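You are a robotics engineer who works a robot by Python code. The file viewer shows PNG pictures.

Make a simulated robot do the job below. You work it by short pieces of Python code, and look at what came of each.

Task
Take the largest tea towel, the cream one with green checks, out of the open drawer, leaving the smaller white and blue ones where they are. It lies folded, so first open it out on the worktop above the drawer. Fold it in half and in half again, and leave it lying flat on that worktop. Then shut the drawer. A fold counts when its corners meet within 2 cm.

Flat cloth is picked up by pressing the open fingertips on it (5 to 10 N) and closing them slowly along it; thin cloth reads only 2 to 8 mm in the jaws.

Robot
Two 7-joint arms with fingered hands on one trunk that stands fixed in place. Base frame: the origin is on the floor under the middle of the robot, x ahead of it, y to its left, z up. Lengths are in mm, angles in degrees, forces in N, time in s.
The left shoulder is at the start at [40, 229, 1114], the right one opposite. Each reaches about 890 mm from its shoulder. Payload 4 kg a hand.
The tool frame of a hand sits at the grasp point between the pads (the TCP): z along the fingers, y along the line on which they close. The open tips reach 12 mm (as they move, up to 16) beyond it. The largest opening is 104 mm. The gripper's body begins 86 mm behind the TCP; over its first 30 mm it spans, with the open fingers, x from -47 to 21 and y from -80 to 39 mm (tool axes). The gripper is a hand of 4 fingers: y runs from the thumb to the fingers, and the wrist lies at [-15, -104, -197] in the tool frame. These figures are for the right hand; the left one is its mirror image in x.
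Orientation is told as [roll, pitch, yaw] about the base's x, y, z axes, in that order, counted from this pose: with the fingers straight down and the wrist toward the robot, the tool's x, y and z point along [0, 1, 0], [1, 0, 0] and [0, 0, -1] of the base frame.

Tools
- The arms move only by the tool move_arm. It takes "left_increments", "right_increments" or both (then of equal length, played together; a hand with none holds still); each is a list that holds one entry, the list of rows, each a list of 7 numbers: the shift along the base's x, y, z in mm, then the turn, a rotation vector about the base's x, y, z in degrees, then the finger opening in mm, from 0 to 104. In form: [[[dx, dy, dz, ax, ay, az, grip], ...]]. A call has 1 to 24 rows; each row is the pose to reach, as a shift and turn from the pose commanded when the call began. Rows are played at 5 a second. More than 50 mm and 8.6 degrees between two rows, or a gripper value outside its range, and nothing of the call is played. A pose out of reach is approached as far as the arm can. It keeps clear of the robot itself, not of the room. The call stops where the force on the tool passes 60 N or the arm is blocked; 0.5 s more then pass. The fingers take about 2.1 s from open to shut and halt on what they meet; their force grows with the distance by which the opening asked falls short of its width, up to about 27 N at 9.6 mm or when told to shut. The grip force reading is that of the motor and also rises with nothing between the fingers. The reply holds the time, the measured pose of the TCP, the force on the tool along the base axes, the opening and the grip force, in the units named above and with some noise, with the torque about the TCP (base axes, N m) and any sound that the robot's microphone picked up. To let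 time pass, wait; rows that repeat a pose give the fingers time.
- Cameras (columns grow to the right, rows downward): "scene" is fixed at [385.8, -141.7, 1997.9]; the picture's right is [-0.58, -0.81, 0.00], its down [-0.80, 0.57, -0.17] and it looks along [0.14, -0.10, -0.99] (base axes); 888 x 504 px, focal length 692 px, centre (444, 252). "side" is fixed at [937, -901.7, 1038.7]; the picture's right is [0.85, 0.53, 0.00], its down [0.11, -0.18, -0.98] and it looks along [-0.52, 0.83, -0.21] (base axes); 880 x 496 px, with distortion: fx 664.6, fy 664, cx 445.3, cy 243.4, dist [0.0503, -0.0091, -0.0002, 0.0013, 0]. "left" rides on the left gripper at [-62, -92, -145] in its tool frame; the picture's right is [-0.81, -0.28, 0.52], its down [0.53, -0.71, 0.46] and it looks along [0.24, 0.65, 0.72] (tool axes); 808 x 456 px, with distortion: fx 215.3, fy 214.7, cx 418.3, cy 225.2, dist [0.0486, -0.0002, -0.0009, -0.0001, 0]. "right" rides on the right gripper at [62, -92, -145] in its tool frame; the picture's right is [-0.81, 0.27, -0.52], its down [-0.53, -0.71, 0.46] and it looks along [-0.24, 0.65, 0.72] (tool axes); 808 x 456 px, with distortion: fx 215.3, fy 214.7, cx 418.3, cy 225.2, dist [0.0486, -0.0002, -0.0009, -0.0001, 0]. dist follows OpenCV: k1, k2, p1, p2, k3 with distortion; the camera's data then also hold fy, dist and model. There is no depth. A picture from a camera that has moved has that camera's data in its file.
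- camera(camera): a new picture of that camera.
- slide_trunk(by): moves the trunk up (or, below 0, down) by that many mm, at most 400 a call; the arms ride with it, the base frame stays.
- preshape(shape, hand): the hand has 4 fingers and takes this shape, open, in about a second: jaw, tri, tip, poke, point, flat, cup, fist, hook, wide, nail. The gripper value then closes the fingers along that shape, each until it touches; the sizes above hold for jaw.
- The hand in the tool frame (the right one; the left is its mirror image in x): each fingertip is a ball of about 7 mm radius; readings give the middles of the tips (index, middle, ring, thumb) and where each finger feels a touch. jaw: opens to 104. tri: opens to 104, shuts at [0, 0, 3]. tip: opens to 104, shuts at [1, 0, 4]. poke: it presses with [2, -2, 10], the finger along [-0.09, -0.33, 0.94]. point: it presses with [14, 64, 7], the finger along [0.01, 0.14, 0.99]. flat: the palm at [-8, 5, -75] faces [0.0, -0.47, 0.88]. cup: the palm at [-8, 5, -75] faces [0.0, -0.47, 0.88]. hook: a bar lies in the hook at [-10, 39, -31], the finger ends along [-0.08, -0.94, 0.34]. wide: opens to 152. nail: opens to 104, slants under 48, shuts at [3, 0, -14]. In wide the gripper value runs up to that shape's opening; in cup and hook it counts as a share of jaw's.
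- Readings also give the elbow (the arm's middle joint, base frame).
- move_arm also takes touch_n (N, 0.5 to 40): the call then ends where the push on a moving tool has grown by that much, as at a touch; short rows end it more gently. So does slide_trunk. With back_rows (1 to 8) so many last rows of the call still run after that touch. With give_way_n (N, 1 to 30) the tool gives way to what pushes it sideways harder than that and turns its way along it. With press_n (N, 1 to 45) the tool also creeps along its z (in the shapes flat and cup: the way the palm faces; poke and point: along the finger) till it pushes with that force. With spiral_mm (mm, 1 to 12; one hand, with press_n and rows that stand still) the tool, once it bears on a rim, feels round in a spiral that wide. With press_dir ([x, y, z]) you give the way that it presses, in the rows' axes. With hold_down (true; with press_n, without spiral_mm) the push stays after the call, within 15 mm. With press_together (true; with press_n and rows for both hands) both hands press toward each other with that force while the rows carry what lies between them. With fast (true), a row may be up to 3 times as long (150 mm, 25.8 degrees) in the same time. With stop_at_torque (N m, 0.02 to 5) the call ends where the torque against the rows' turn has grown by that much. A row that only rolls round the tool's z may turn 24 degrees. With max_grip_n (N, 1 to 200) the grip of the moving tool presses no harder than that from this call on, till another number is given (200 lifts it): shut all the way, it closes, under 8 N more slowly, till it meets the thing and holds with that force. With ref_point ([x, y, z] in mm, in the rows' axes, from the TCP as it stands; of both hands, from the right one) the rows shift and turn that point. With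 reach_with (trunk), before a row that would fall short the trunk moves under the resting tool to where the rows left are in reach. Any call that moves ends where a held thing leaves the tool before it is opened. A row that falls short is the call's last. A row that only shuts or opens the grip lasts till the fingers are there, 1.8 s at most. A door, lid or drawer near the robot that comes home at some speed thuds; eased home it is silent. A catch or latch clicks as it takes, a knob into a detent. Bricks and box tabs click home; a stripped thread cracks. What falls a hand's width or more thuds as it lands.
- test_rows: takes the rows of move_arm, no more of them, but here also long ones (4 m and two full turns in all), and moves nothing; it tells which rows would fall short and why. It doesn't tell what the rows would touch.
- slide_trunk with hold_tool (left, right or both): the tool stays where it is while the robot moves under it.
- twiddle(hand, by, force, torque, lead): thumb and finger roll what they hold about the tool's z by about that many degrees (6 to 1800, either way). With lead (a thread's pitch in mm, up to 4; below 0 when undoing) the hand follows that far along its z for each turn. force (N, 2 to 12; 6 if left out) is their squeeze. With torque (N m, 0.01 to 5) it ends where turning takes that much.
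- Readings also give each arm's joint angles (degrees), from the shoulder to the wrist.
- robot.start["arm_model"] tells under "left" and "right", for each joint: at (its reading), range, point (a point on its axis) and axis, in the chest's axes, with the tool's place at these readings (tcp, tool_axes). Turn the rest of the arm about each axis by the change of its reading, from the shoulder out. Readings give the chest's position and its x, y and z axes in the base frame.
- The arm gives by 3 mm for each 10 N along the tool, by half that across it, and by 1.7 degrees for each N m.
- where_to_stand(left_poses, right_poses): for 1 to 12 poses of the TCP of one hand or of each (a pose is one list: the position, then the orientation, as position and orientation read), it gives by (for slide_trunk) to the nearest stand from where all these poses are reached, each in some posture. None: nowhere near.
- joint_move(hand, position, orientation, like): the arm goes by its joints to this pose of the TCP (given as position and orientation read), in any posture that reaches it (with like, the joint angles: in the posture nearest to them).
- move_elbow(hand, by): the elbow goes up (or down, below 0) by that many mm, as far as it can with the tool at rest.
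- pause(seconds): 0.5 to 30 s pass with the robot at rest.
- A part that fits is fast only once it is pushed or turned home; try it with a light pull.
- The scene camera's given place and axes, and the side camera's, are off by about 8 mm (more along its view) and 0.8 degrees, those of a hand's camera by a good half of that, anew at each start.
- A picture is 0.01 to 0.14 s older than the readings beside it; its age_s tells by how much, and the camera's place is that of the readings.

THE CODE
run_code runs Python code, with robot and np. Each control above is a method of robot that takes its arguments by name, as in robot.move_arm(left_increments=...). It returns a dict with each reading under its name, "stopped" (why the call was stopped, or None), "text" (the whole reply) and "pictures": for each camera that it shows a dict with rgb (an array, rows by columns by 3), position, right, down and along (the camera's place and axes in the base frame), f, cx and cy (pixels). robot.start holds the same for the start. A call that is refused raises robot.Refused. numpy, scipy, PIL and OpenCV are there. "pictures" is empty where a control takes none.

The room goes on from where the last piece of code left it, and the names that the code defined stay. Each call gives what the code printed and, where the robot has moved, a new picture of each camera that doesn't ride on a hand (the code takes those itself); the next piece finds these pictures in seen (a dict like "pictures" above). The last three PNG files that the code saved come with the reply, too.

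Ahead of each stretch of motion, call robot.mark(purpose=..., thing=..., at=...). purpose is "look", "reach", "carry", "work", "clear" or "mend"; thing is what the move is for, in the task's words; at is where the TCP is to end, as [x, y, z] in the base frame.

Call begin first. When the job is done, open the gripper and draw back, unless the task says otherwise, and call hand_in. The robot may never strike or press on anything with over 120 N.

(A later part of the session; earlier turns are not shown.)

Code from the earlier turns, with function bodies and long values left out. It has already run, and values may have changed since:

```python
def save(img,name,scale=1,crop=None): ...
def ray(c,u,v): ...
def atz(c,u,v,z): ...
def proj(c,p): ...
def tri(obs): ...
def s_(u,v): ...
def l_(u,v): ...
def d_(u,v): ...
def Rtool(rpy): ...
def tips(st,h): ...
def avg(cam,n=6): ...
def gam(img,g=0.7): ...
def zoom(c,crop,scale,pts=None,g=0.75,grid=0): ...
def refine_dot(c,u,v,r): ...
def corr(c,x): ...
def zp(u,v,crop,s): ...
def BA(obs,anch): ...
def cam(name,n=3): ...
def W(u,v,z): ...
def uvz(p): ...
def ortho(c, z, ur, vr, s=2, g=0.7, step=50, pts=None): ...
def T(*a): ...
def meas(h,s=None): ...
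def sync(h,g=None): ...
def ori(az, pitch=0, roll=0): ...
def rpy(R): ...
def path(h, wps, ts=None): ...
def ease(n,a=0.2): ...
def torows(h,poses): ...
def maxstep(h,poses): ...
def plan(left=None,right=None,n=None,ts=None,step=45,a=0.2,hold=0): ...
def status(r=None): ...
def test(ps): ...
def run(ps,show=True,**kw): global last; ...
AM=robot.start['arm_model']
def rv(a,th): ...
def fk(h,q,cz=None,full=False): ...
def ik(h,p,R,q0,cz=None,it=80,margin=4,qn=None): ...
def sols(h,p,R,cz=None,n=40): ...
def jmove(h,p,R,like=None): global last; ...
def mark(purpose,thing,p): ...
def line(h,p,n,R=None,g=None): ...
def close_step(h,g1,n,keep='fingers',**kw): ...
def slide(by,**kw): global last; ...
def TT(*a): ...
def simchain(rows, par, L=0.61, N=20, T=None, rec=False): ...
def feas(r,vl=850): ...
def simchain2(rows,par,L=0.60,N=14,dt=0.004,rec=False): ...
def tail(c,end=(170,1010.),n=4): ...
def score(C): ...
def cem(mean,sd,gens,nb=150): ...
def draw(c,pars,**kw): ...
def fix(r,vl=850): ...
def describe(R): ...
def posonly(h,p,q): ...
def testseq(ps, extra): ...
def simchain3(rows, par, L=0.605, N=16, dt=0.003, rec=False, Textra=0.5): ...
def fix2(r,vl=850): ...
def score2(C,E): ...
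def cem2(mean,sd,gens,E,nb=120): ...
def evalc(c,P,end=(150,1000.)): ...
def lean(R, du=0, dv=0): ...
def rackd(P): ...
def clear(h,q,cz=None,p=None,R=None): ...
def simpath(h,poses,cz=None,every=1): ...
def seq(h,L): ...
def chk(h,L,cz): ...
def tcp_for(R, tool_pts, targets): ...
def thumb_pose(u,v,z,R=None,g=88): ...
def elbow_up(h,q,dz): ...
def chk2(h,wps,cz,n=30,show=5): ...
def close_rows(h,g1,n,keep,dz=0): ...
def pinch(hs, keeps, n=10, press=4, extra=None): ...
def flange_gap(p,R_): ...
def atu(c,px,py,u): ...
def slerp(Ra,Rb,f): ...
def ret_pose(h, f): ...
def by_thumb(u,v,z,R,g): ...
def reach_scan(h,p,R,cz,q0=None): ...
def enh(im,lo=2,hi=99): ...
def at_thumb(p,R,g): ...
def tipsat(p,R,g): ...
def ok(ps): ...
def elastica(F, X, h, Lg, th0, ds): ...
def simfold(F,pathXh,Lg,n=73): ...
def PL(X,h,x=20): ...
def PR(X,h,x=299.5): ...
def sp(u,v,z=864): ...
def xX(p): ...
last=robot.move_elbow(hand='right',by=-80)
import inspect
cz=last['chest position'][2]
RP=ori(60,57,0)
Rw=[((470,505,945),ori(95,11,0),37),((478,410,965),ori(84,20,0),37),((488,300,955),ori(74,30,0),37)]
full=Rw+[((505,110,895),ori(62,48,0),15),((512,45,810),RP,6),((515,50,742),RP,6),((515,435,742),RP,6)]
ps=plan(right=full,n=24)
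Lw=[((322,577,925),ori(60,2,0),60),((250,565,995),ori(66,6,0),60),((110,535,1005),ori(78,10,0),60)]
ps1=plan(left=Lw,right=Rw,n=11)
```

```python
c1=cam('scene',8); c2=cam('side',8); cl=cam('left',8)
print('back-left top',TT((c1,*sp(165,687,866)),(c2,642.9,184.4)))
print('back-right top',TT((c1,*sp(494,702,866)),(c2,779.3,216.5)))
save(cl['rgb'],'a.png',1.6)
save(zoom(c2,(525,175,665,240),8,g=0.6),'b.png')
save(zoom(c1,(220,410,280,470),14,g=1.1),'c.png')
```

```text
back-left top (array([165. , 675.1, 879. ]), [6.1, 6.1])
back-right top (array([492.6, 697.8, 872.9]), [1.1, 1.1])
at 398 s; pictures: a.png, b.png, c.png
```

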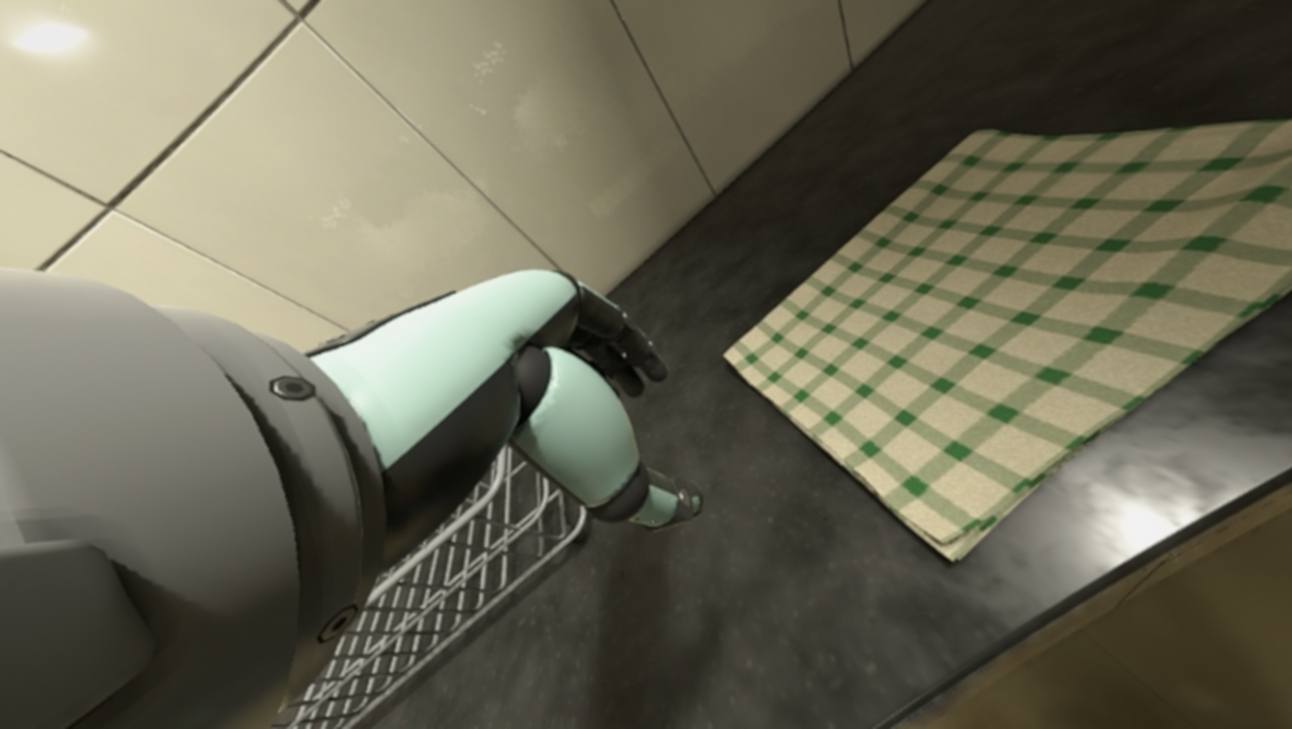

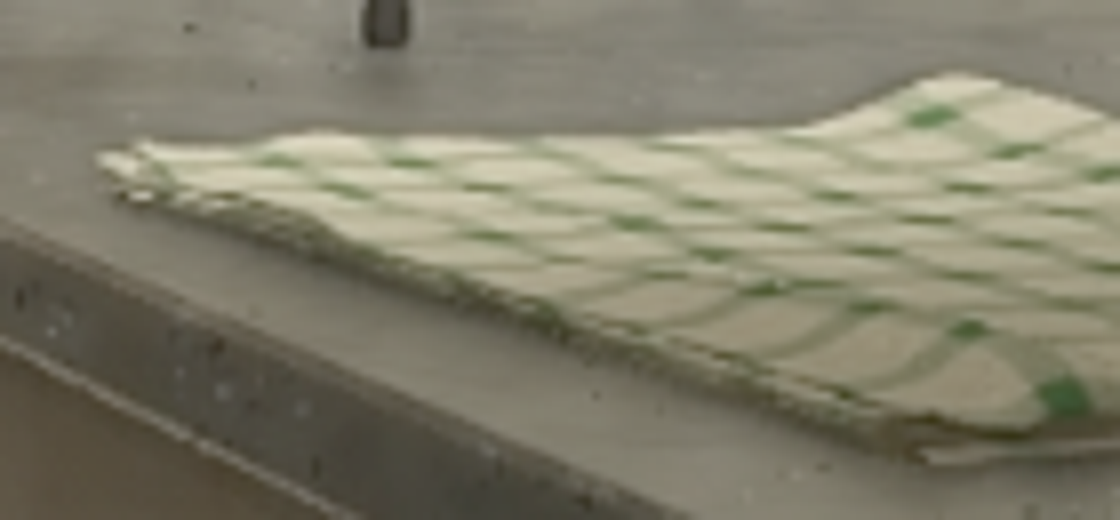

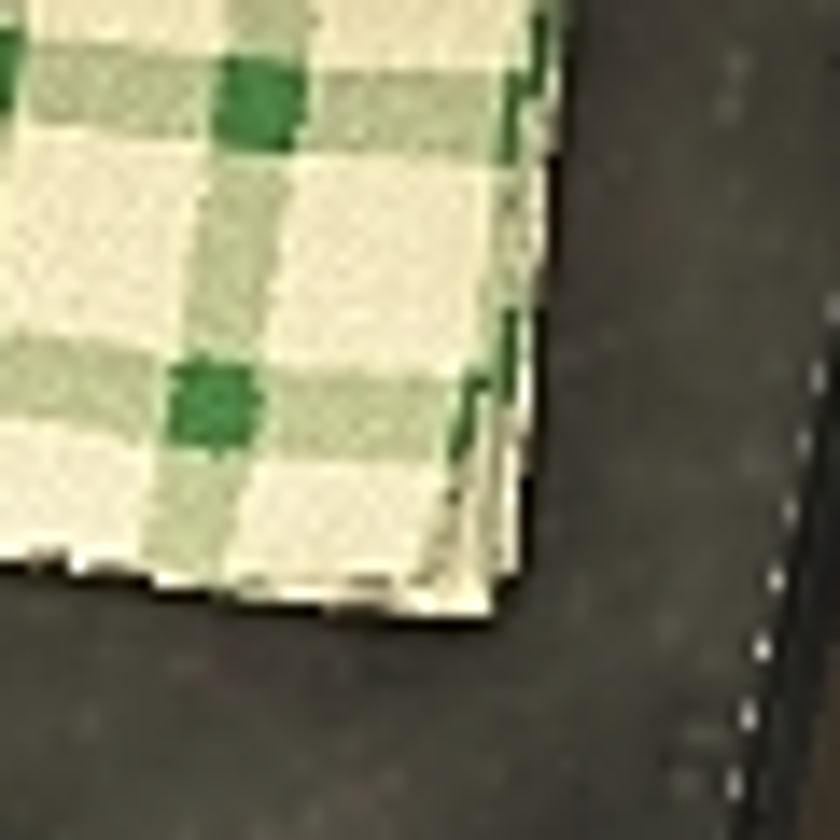

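```python
ps=plan(right=[((505,110,900),ori(63,47,0),12),((512,42,815),RP,5),((515,52,742),RP,5)],n=13)
print(maxstep('right',ps['right']),[uvz(p[0]).round(0).tolist() for p in ps['right']])
if ok(ps):
    mark('reach','drawer',(515,52,742))
    run(ps)
    cr=cam('right',3); save(cr['rgb'],'a.png',1.4)
    print(tips(last,'right'))
```

```text
(np.float64(38.05870190337904), np.float64(3.516065094372597)) [[489.0, 284.0, 955.0], [492.0, 258.0, 952.0], [495.0, 223.0, 946.0], [498.0, 189.0, 936.0], [500.0, 158.0, 924.0], [503.0, 129.0, 911.0], [506.0, 103.0, 896.0], [508.0, 74.0, 872.0], [510.0, 50.0, 843.0], [512.0, 42.0, 812.0], [514.0, 43.0, 781.0], [514.0, 47.0, 756.0], [515.0, 52.0, 742.0]]
t 401.2 chest z 1242.6
left uvz [ 110.8  536.3 1001.2] rpy [0.2, -10.0, 33.4] F [-0.3 -1.1 -0.8] w 59.1 gf 0.0 elbow [-228.3  520.3 1218.9] q [82.7, 66.3, -95.6, 140.0, 33.0, -99.1, 106.5]
right uvz [514.1  52.2 742.9] rpy [0.0, -57.6, 14.9] F [-0.4  0.2 -0.6] w 4.6 gf 0.2 elbow [ 461.  -245.4 1060.5] q [36.1, 56.1, -119.8, 85.1, -86.8, -85.9, 157.2]
[[ 407.98003712 -317.08668166  749.74391642]
 [ 413.33042058 -333.25454973  749.10092426]
 [ 414.30045043 -350.69141916  751.3513968 ]
 [ 398.78811913 -325.94818365  732.90282304]]
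at 401 s; pictures: scene, side, a.png
```

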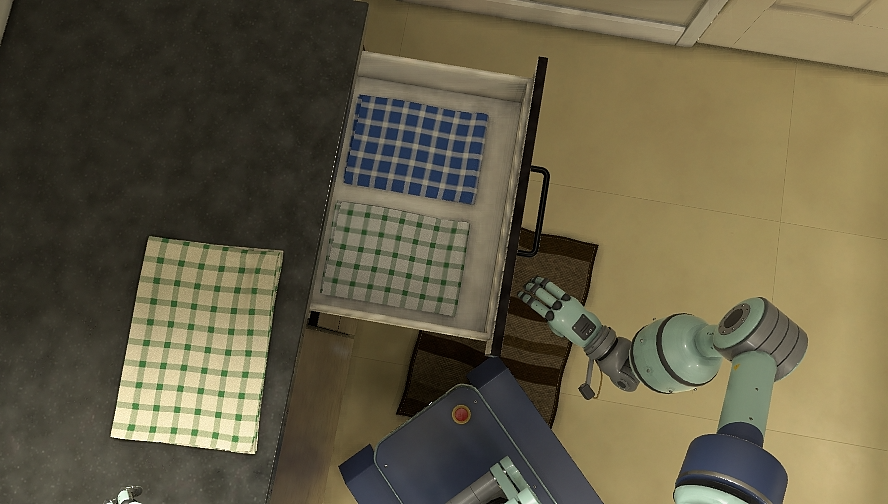

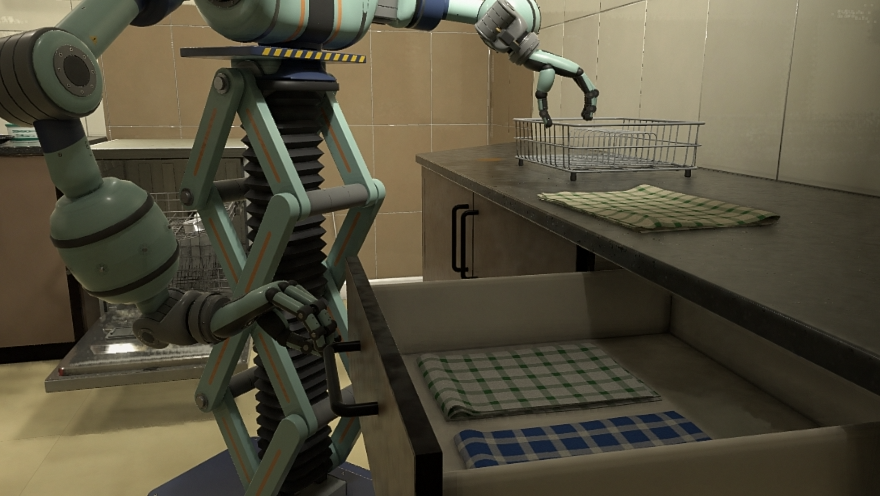

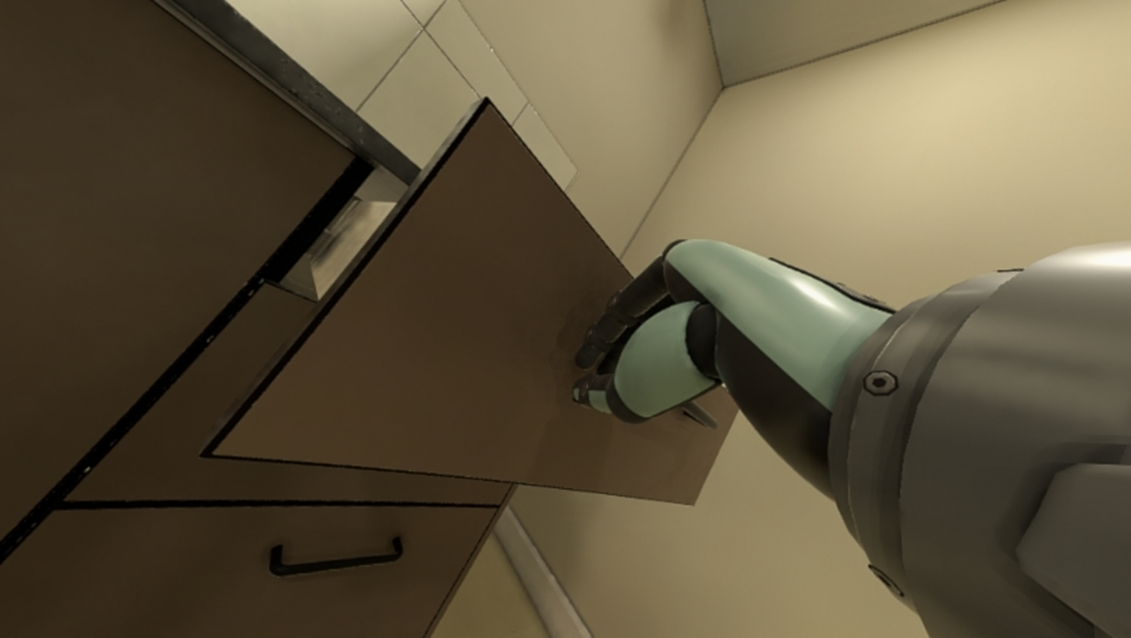

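```python
c1=cam('scene',6); c2=cam('side',6); cr=cam('right',6)
save(zoom(cr,(120,60,380,360),3.4,g=0.55),'a.png')
save(zoom(c1,(280,280,380,370),9,g=0.55),'b.png')
print('panel near top',TT((cr,487/1.4,98/1.4),(c1,500,356)), TT((cr,487/1.4,98/1.4),(c2,347,257)))
print('lower drawer corner',atu(cr,265/1.4,283/1.4,400) if True else None)
print('door top corner',atu(cr,355/1.4,157/1.4,394))
print('panel near bottom',atu(cr,202/1.4,456/1.4,400))
print(ok({'right':seq('right',[((515,v,742),RP,5) for v in range(70,460,20)])}))
```

```text
panel near top (array([396.8,  88.2, 823.8]), [0.7, 0.7]) (array([398.1,  89.9, 823.4]), [1.3, 1.3])
lower drawer corner [400.  425.8 646.9]
door top corner [394.  565.9 842.8]
panel near bottom [400.  103.2 642.1]
True
at 401 s; pictures: scene, side, a.png, b.png
```

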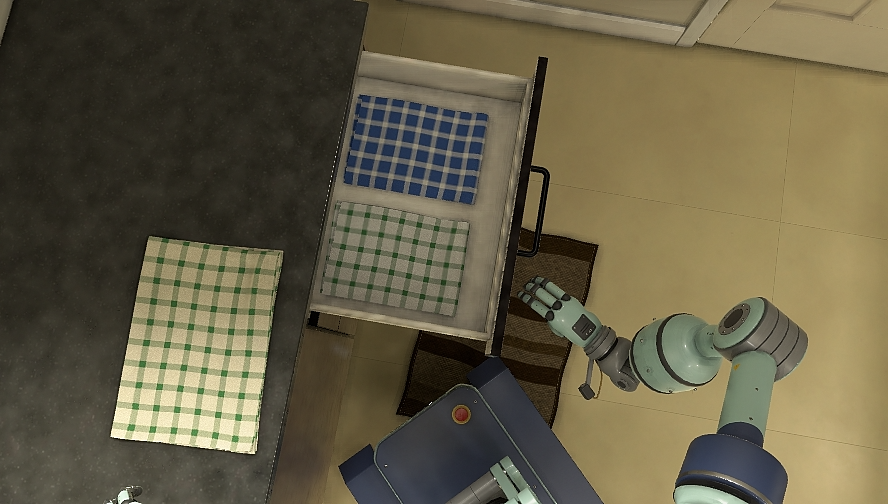

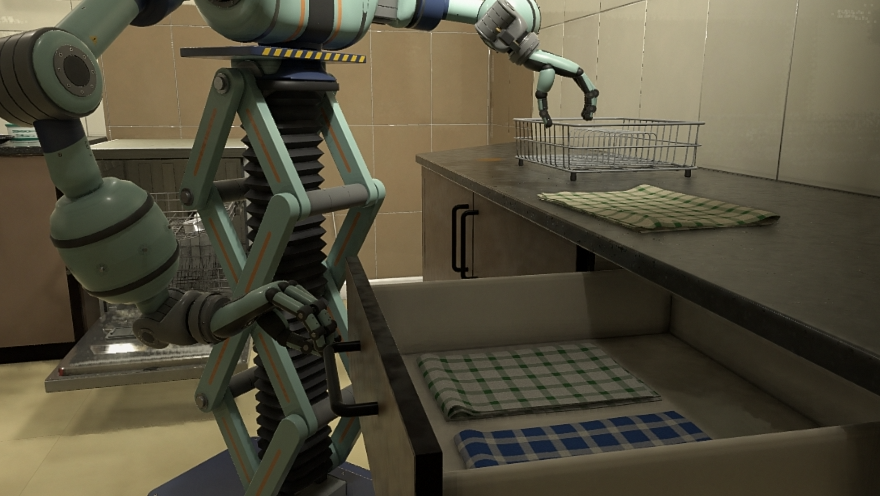

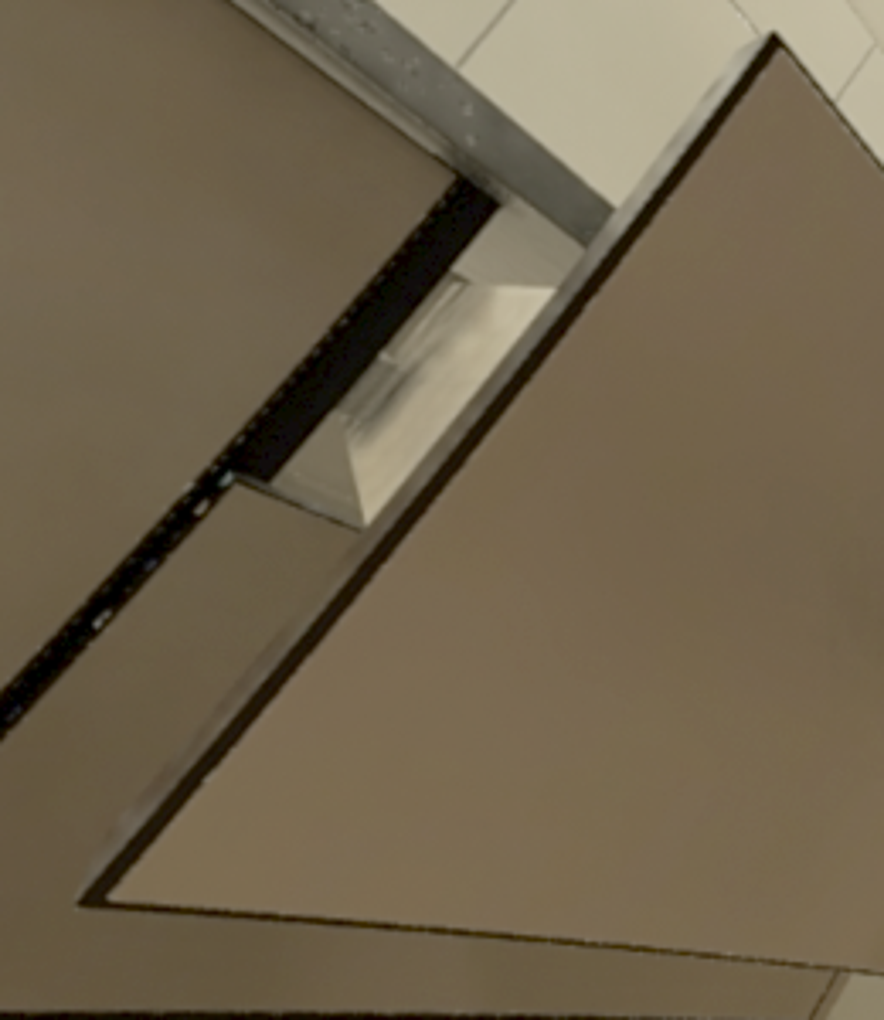

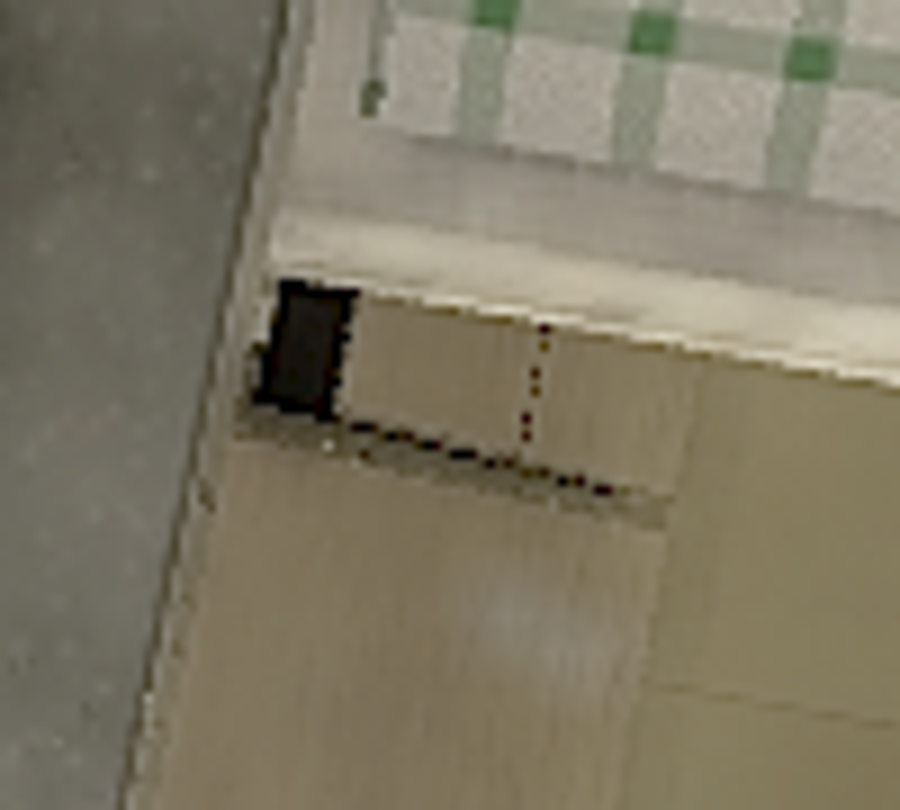

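```python
print(TT((cr,189.0,200.2),(c1,318.5,326.3)))
vs=[59,66,73,81,92,108,128,152,178,204,230,256,282,306,328,346,360,370,376,380]
ps={'right':seq('right',[((515,v,742),RP,5) for v in vs])}
mark('work','drawer',(515,420,742))
r=run(ps)
print(r['text'][:600])
cr=cam('right',3); save(cr['rgb'],'a.png',1.4)
```

```text
(array([397.6, 433.1, 648. ]), [0.9, 0.9])
t 405.7 chest z 1245.1
left uvz [ 110.8  536.1 1001.4] rpy [0.2, -10.1, 33.4] F [0.4 0.1 0.7] w 59.1 gf 0.0 elbow [-230.   522.4 1219.4] q [82.5, 66.3, -95.8, 140.0, 32.7, -99.0, 106.6]
right uvz [512.5 380.5 743.1] rpy [0.1, -57.5, 14.9] F [-1.  -1.7 -0.2] w 4.1 gf 0.0 elbow [ 421.3  -31.2 1008.6] q [46.3, 19.8, -108.6, 57.3, -69.1, -63.7, 149.7]
time_s: 405.7
left_position: [456.4, 302.3, 1001.4]
left_orientation: [0.2, -10.1, 33.4]
left_wrist_force: [0.3, -0.2, 0.7]
left_wrist_torque: [-0.01, 0.01, -0.03]
left_gripper_width: 59.1
left_grasp_force: 0.0
left_shape: jaw
left_fingertips: [[-5.7, 37.4, 3.9], [11.3, 37.0, 3.8], [28.2, 37.2, 0.4], [0.6, -38.1, 2.8]]
left_joint angles: [82.5, 66.3, -95.8, 140.0, 32.7, -99.0, 106.6]
left_elbow: [204.9, 532.7, 1219.4]
right_position: [631.8, -91.1, 743.1]
right_orientation: [0.1, -57.5, 14.9]
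right_wrist_force: [-1.9, -0.5, -0.2]
right_wrist_torque: [-0.04, 0.01, -0.01]
right_gripper_width: 4.
at 406 s; pictures: scene, side, a.png
```

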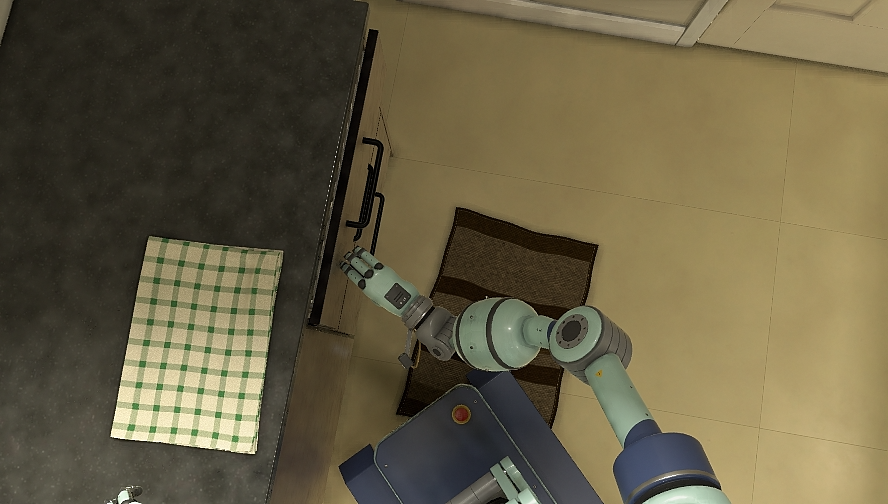

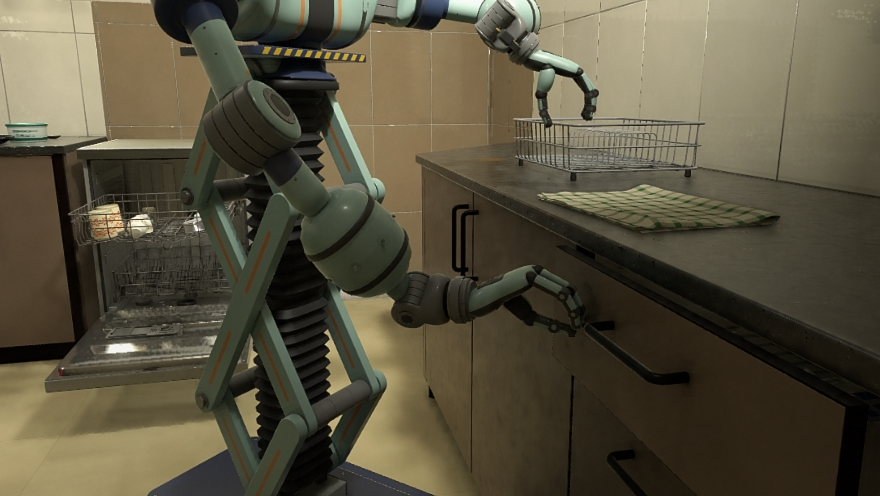

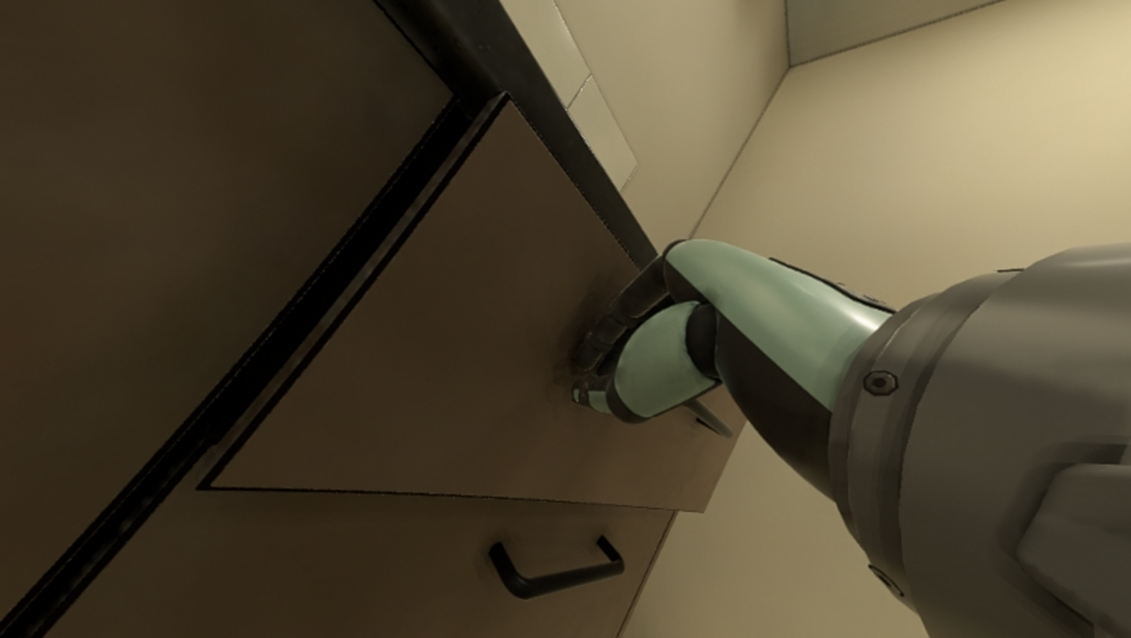

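```python
vs=[385,390,395,400,404,408,411,414,417,420,423,426,429,432]
ps={'right':seq('right',[((515,v,742),RP,5) for v in vs])}
mark('work','drawer',(515,418,742))
r=run(ps,touch_n=9)
print(r['text'][-700:])
cr=cam('right',4); save(gam(cr['rgb'],0.6),'a.png',1.4)
c2=cam('side',4); save(zoom(c2,(520,220,880,496),3,g=0.55),'b.png')
```

```text
STOPPED stopped in row 14 (right hand): the force on the tool changed by as much as was asked; the commanded pose now lies on the row's line, as far along as the tool got
t 408.9 chest z 1245.0
left uvz [ 110.8  536.  1001.4] rpy [0.2, -10.1, 33.4] F [-0.8 -0.2  0.7] w 59.1 gf 0.1 elbow [-230.   522.4 1219.4] q [82.5, 66.3, -95.8, 140.0, 32.7, -99.0, 106.6]
right uvz [514.1 422.  742.2] rpy [0.0, -57.5, 15.0] F [-0.4 -5.8 -1.1] w 4.3 gf 0.0 elbow [ 393.     4.3 1000.2] q [46.5, 12.5, -107.4, 46.3, -69.4, -59.8, 153.0]
ight_shape: jaw
right_fingertips: [[5.7, 6.1, 3.1], [-10.8, 10.2, 4.5], [-27.9, 10.2, 0.3], [0.2, -10.8, 2.7]]
right_touch: [[9.8, 7.0, 11.5], -, -, -]
right_joint angles: [46.5, 12.5, -107.4, 46.3, -69.4, -59.8, 153.0]
right_elbow: [281.9, -273.9, 1000.2]
right joints allow a turn about the tool's z of: [220.0, -130.0]
trunk travel left (down, up): [-449.0, 58.0]
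chest position: [16.5, -0.8, 1245.0]
chest axes: [[0.9999, 0.0, -0.0132], [0.0, 1.0, 0.0003], [0.0132, -0.0003, 0.9999]]
heard: click
stops so far: 1, the hardest at 97 N
stopped in row 14 (right hand): the force on the tool changed by as much as was asked; the commanded pose now lies on the row's line, as far along as the tool got
at 409 s; pictures: scene, side, a.png, b.png
```

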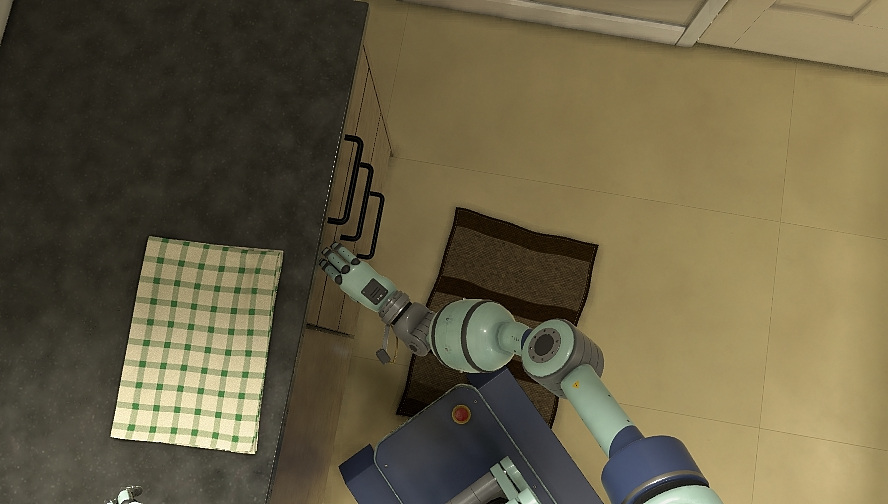

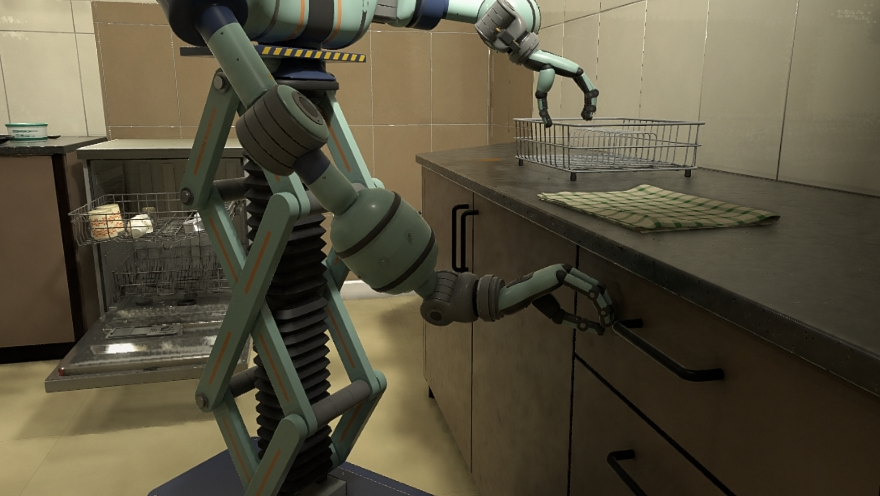

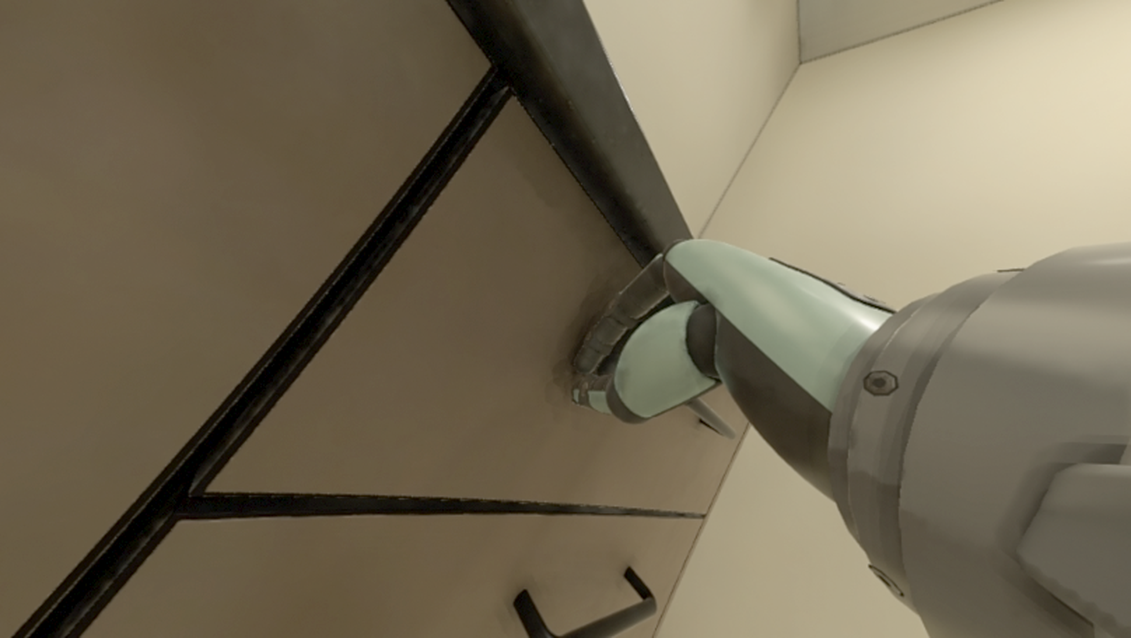

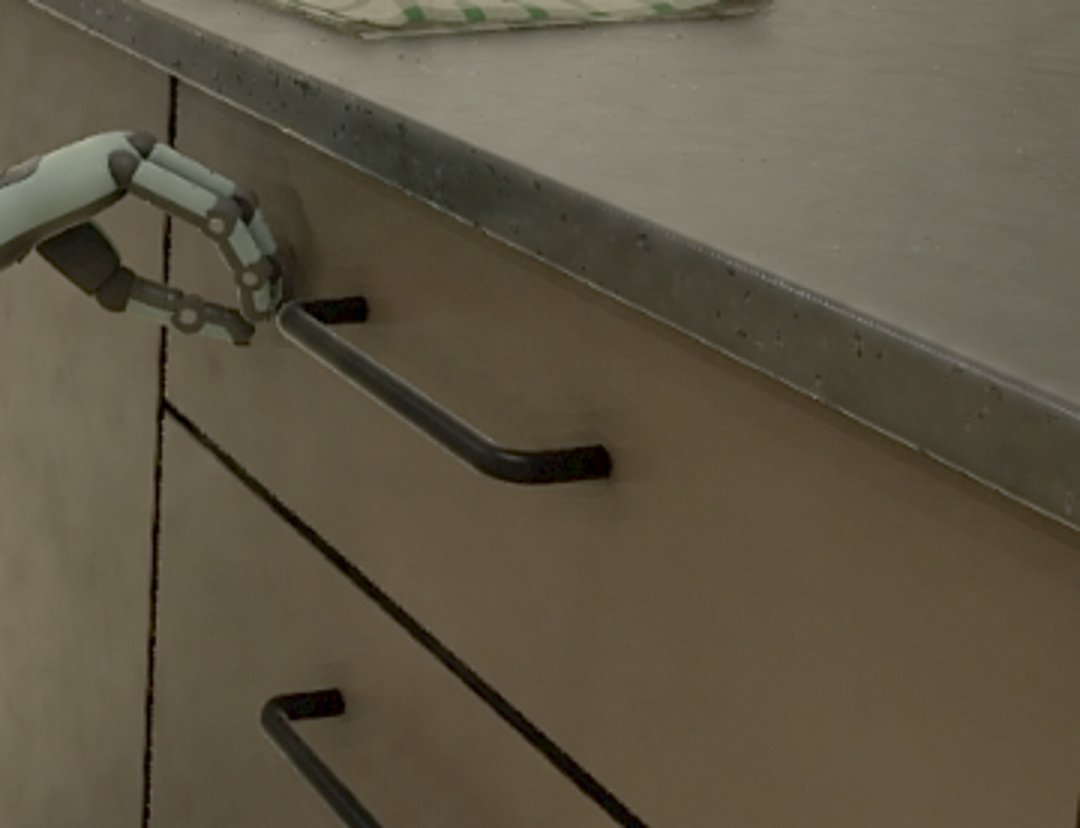

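```python
L=[((514,414,742),RP,5),((513,398,742),RP,5),((512,374,744),RP,12),((510,344,750),RP,22),((508,312,760),RP,32),((506,284,772),RP,42),((505,264,782),RP,52),((504,254,788),RP,60)]
ps={'right':seq('right',L)}
if ok(ps):
    mark('clear','drawer',(504,254,788))
    r=run(ps); print(r['text'][-200:])
    c1=cam('scene',6); c2=cam('side',6); cr=cam('right',4)
    save(ortho(c1,866,(100,600),(380,760),s=2.2),'a.png')
    save(zoom(c2,(500,150,880,496),2.6,g=0.55),'b.png')
    save(gam(cr['rgb'],0.6),'c.png',1.4)
```

```text
t 411.0 chest z 1245.3
left uvz [ 110.7  536.2 1001.3] rpy [0.2, -10.1, 33.4] F [0.1 0.8 0.7] w 59.1 gf 0.1 elbow [-230.   522.4 1219.4] q [82.5, 66.3, -95.8, 140.0, 32.7, -99.0, 106.6]
right uvz [502.5 255.9 788.7] rpy [-0.2, -56.8, 15.4] F [-0.4 -0.4  0. ] w 42.1 gf 0.1 elbow [ 474.7 -152.6 1045.6] q [45.5, 42.6, -109.3, 89.3, -72.5, -69.7, 139.7]
0.0]
trunk travel left (down, up): [-449.0, 58.0]
chest position: [16.7, -0.5, 1245.3]
chest axes: [[0.9999, 0.0, -0.0134], [0.0, 1.0, 0.0], [0.0134, 0.0, 0.9999]]
stops so far: 1, the hardest at 97 N
at 411 s; pictures: scene, side, a.png, b.png, c.png
```

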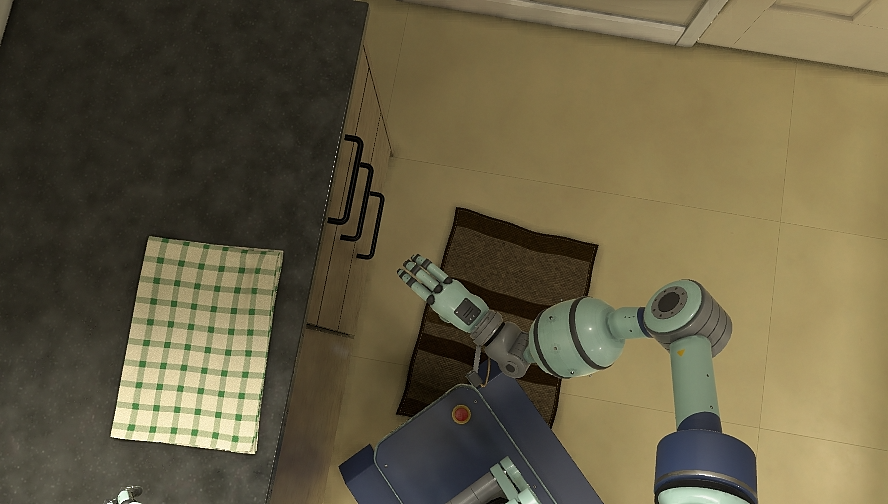

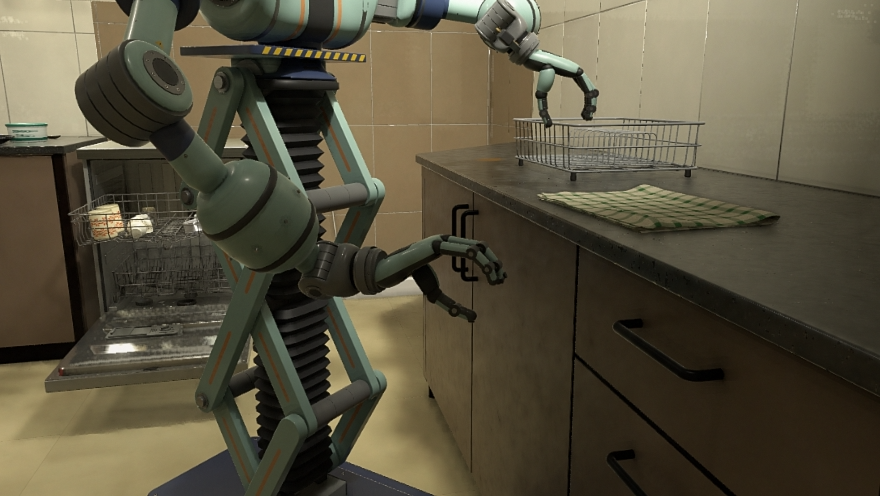

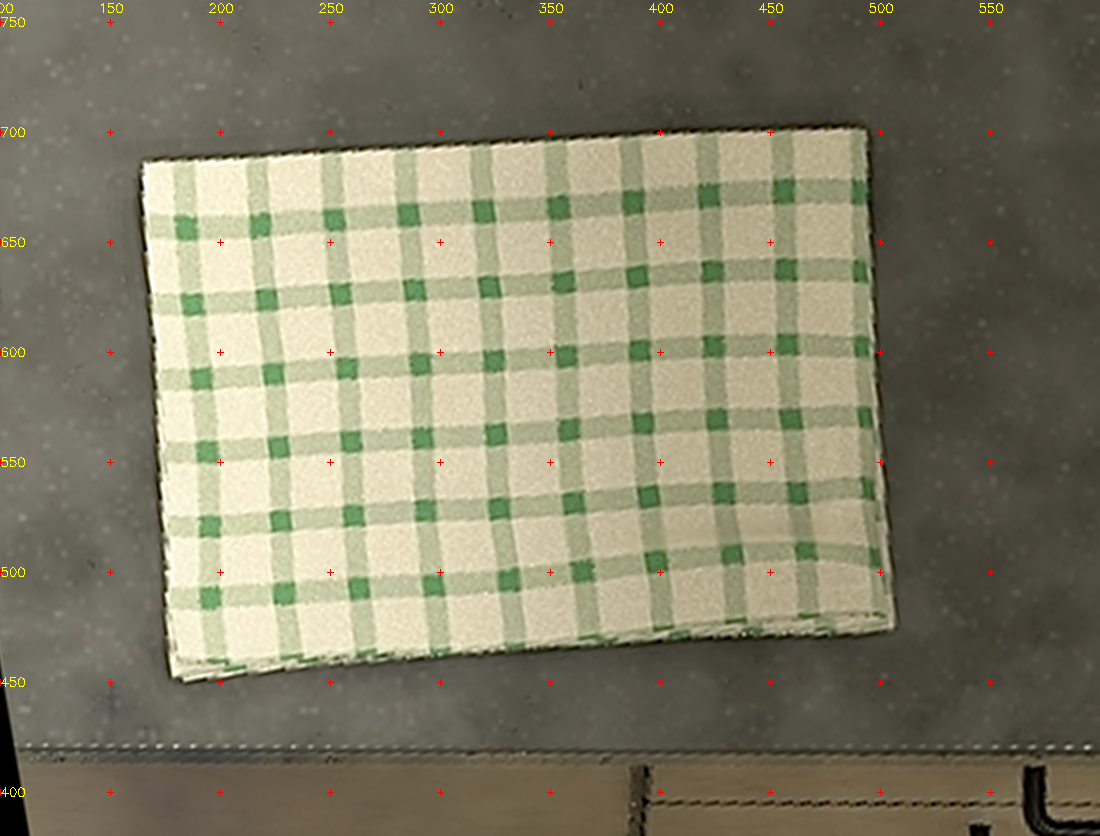

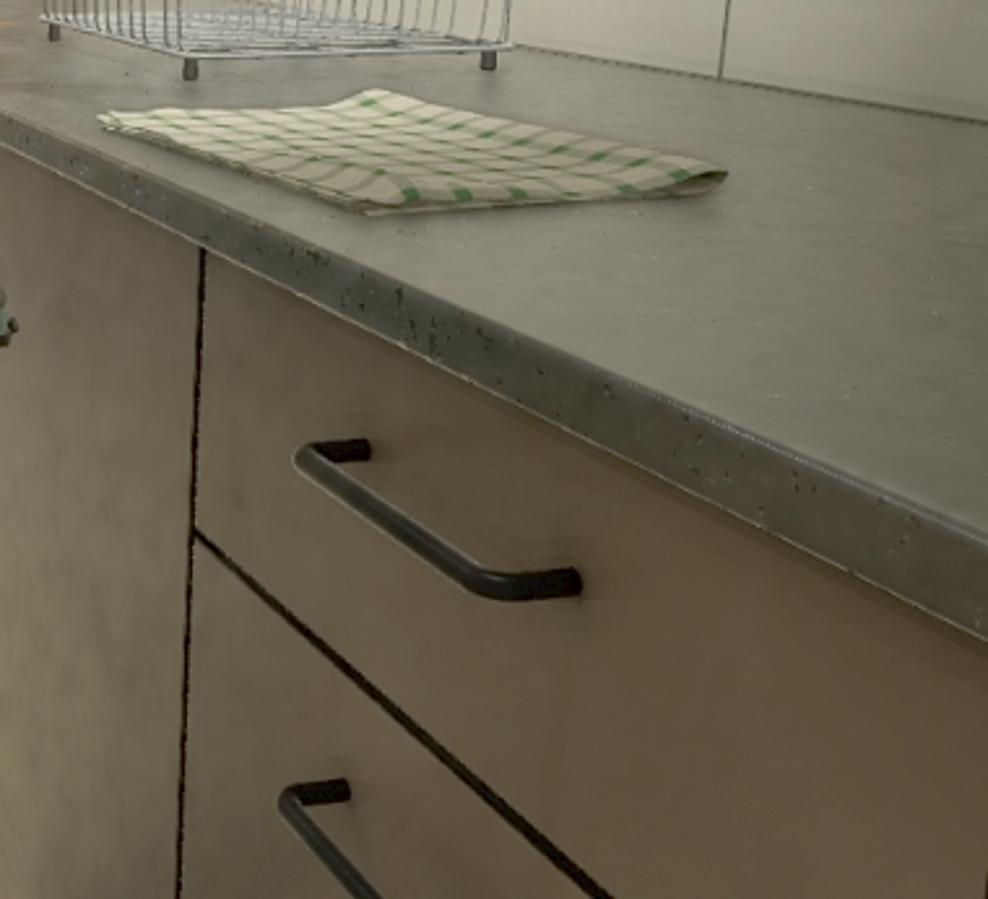

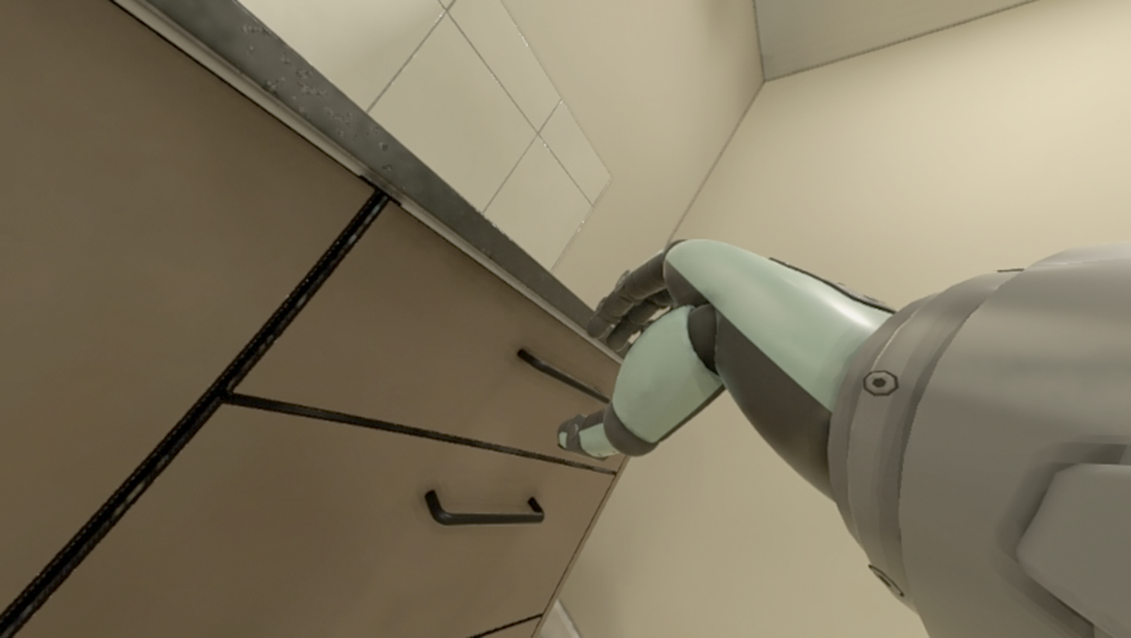

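Request:
hand_in()

```text
Handed in.
```

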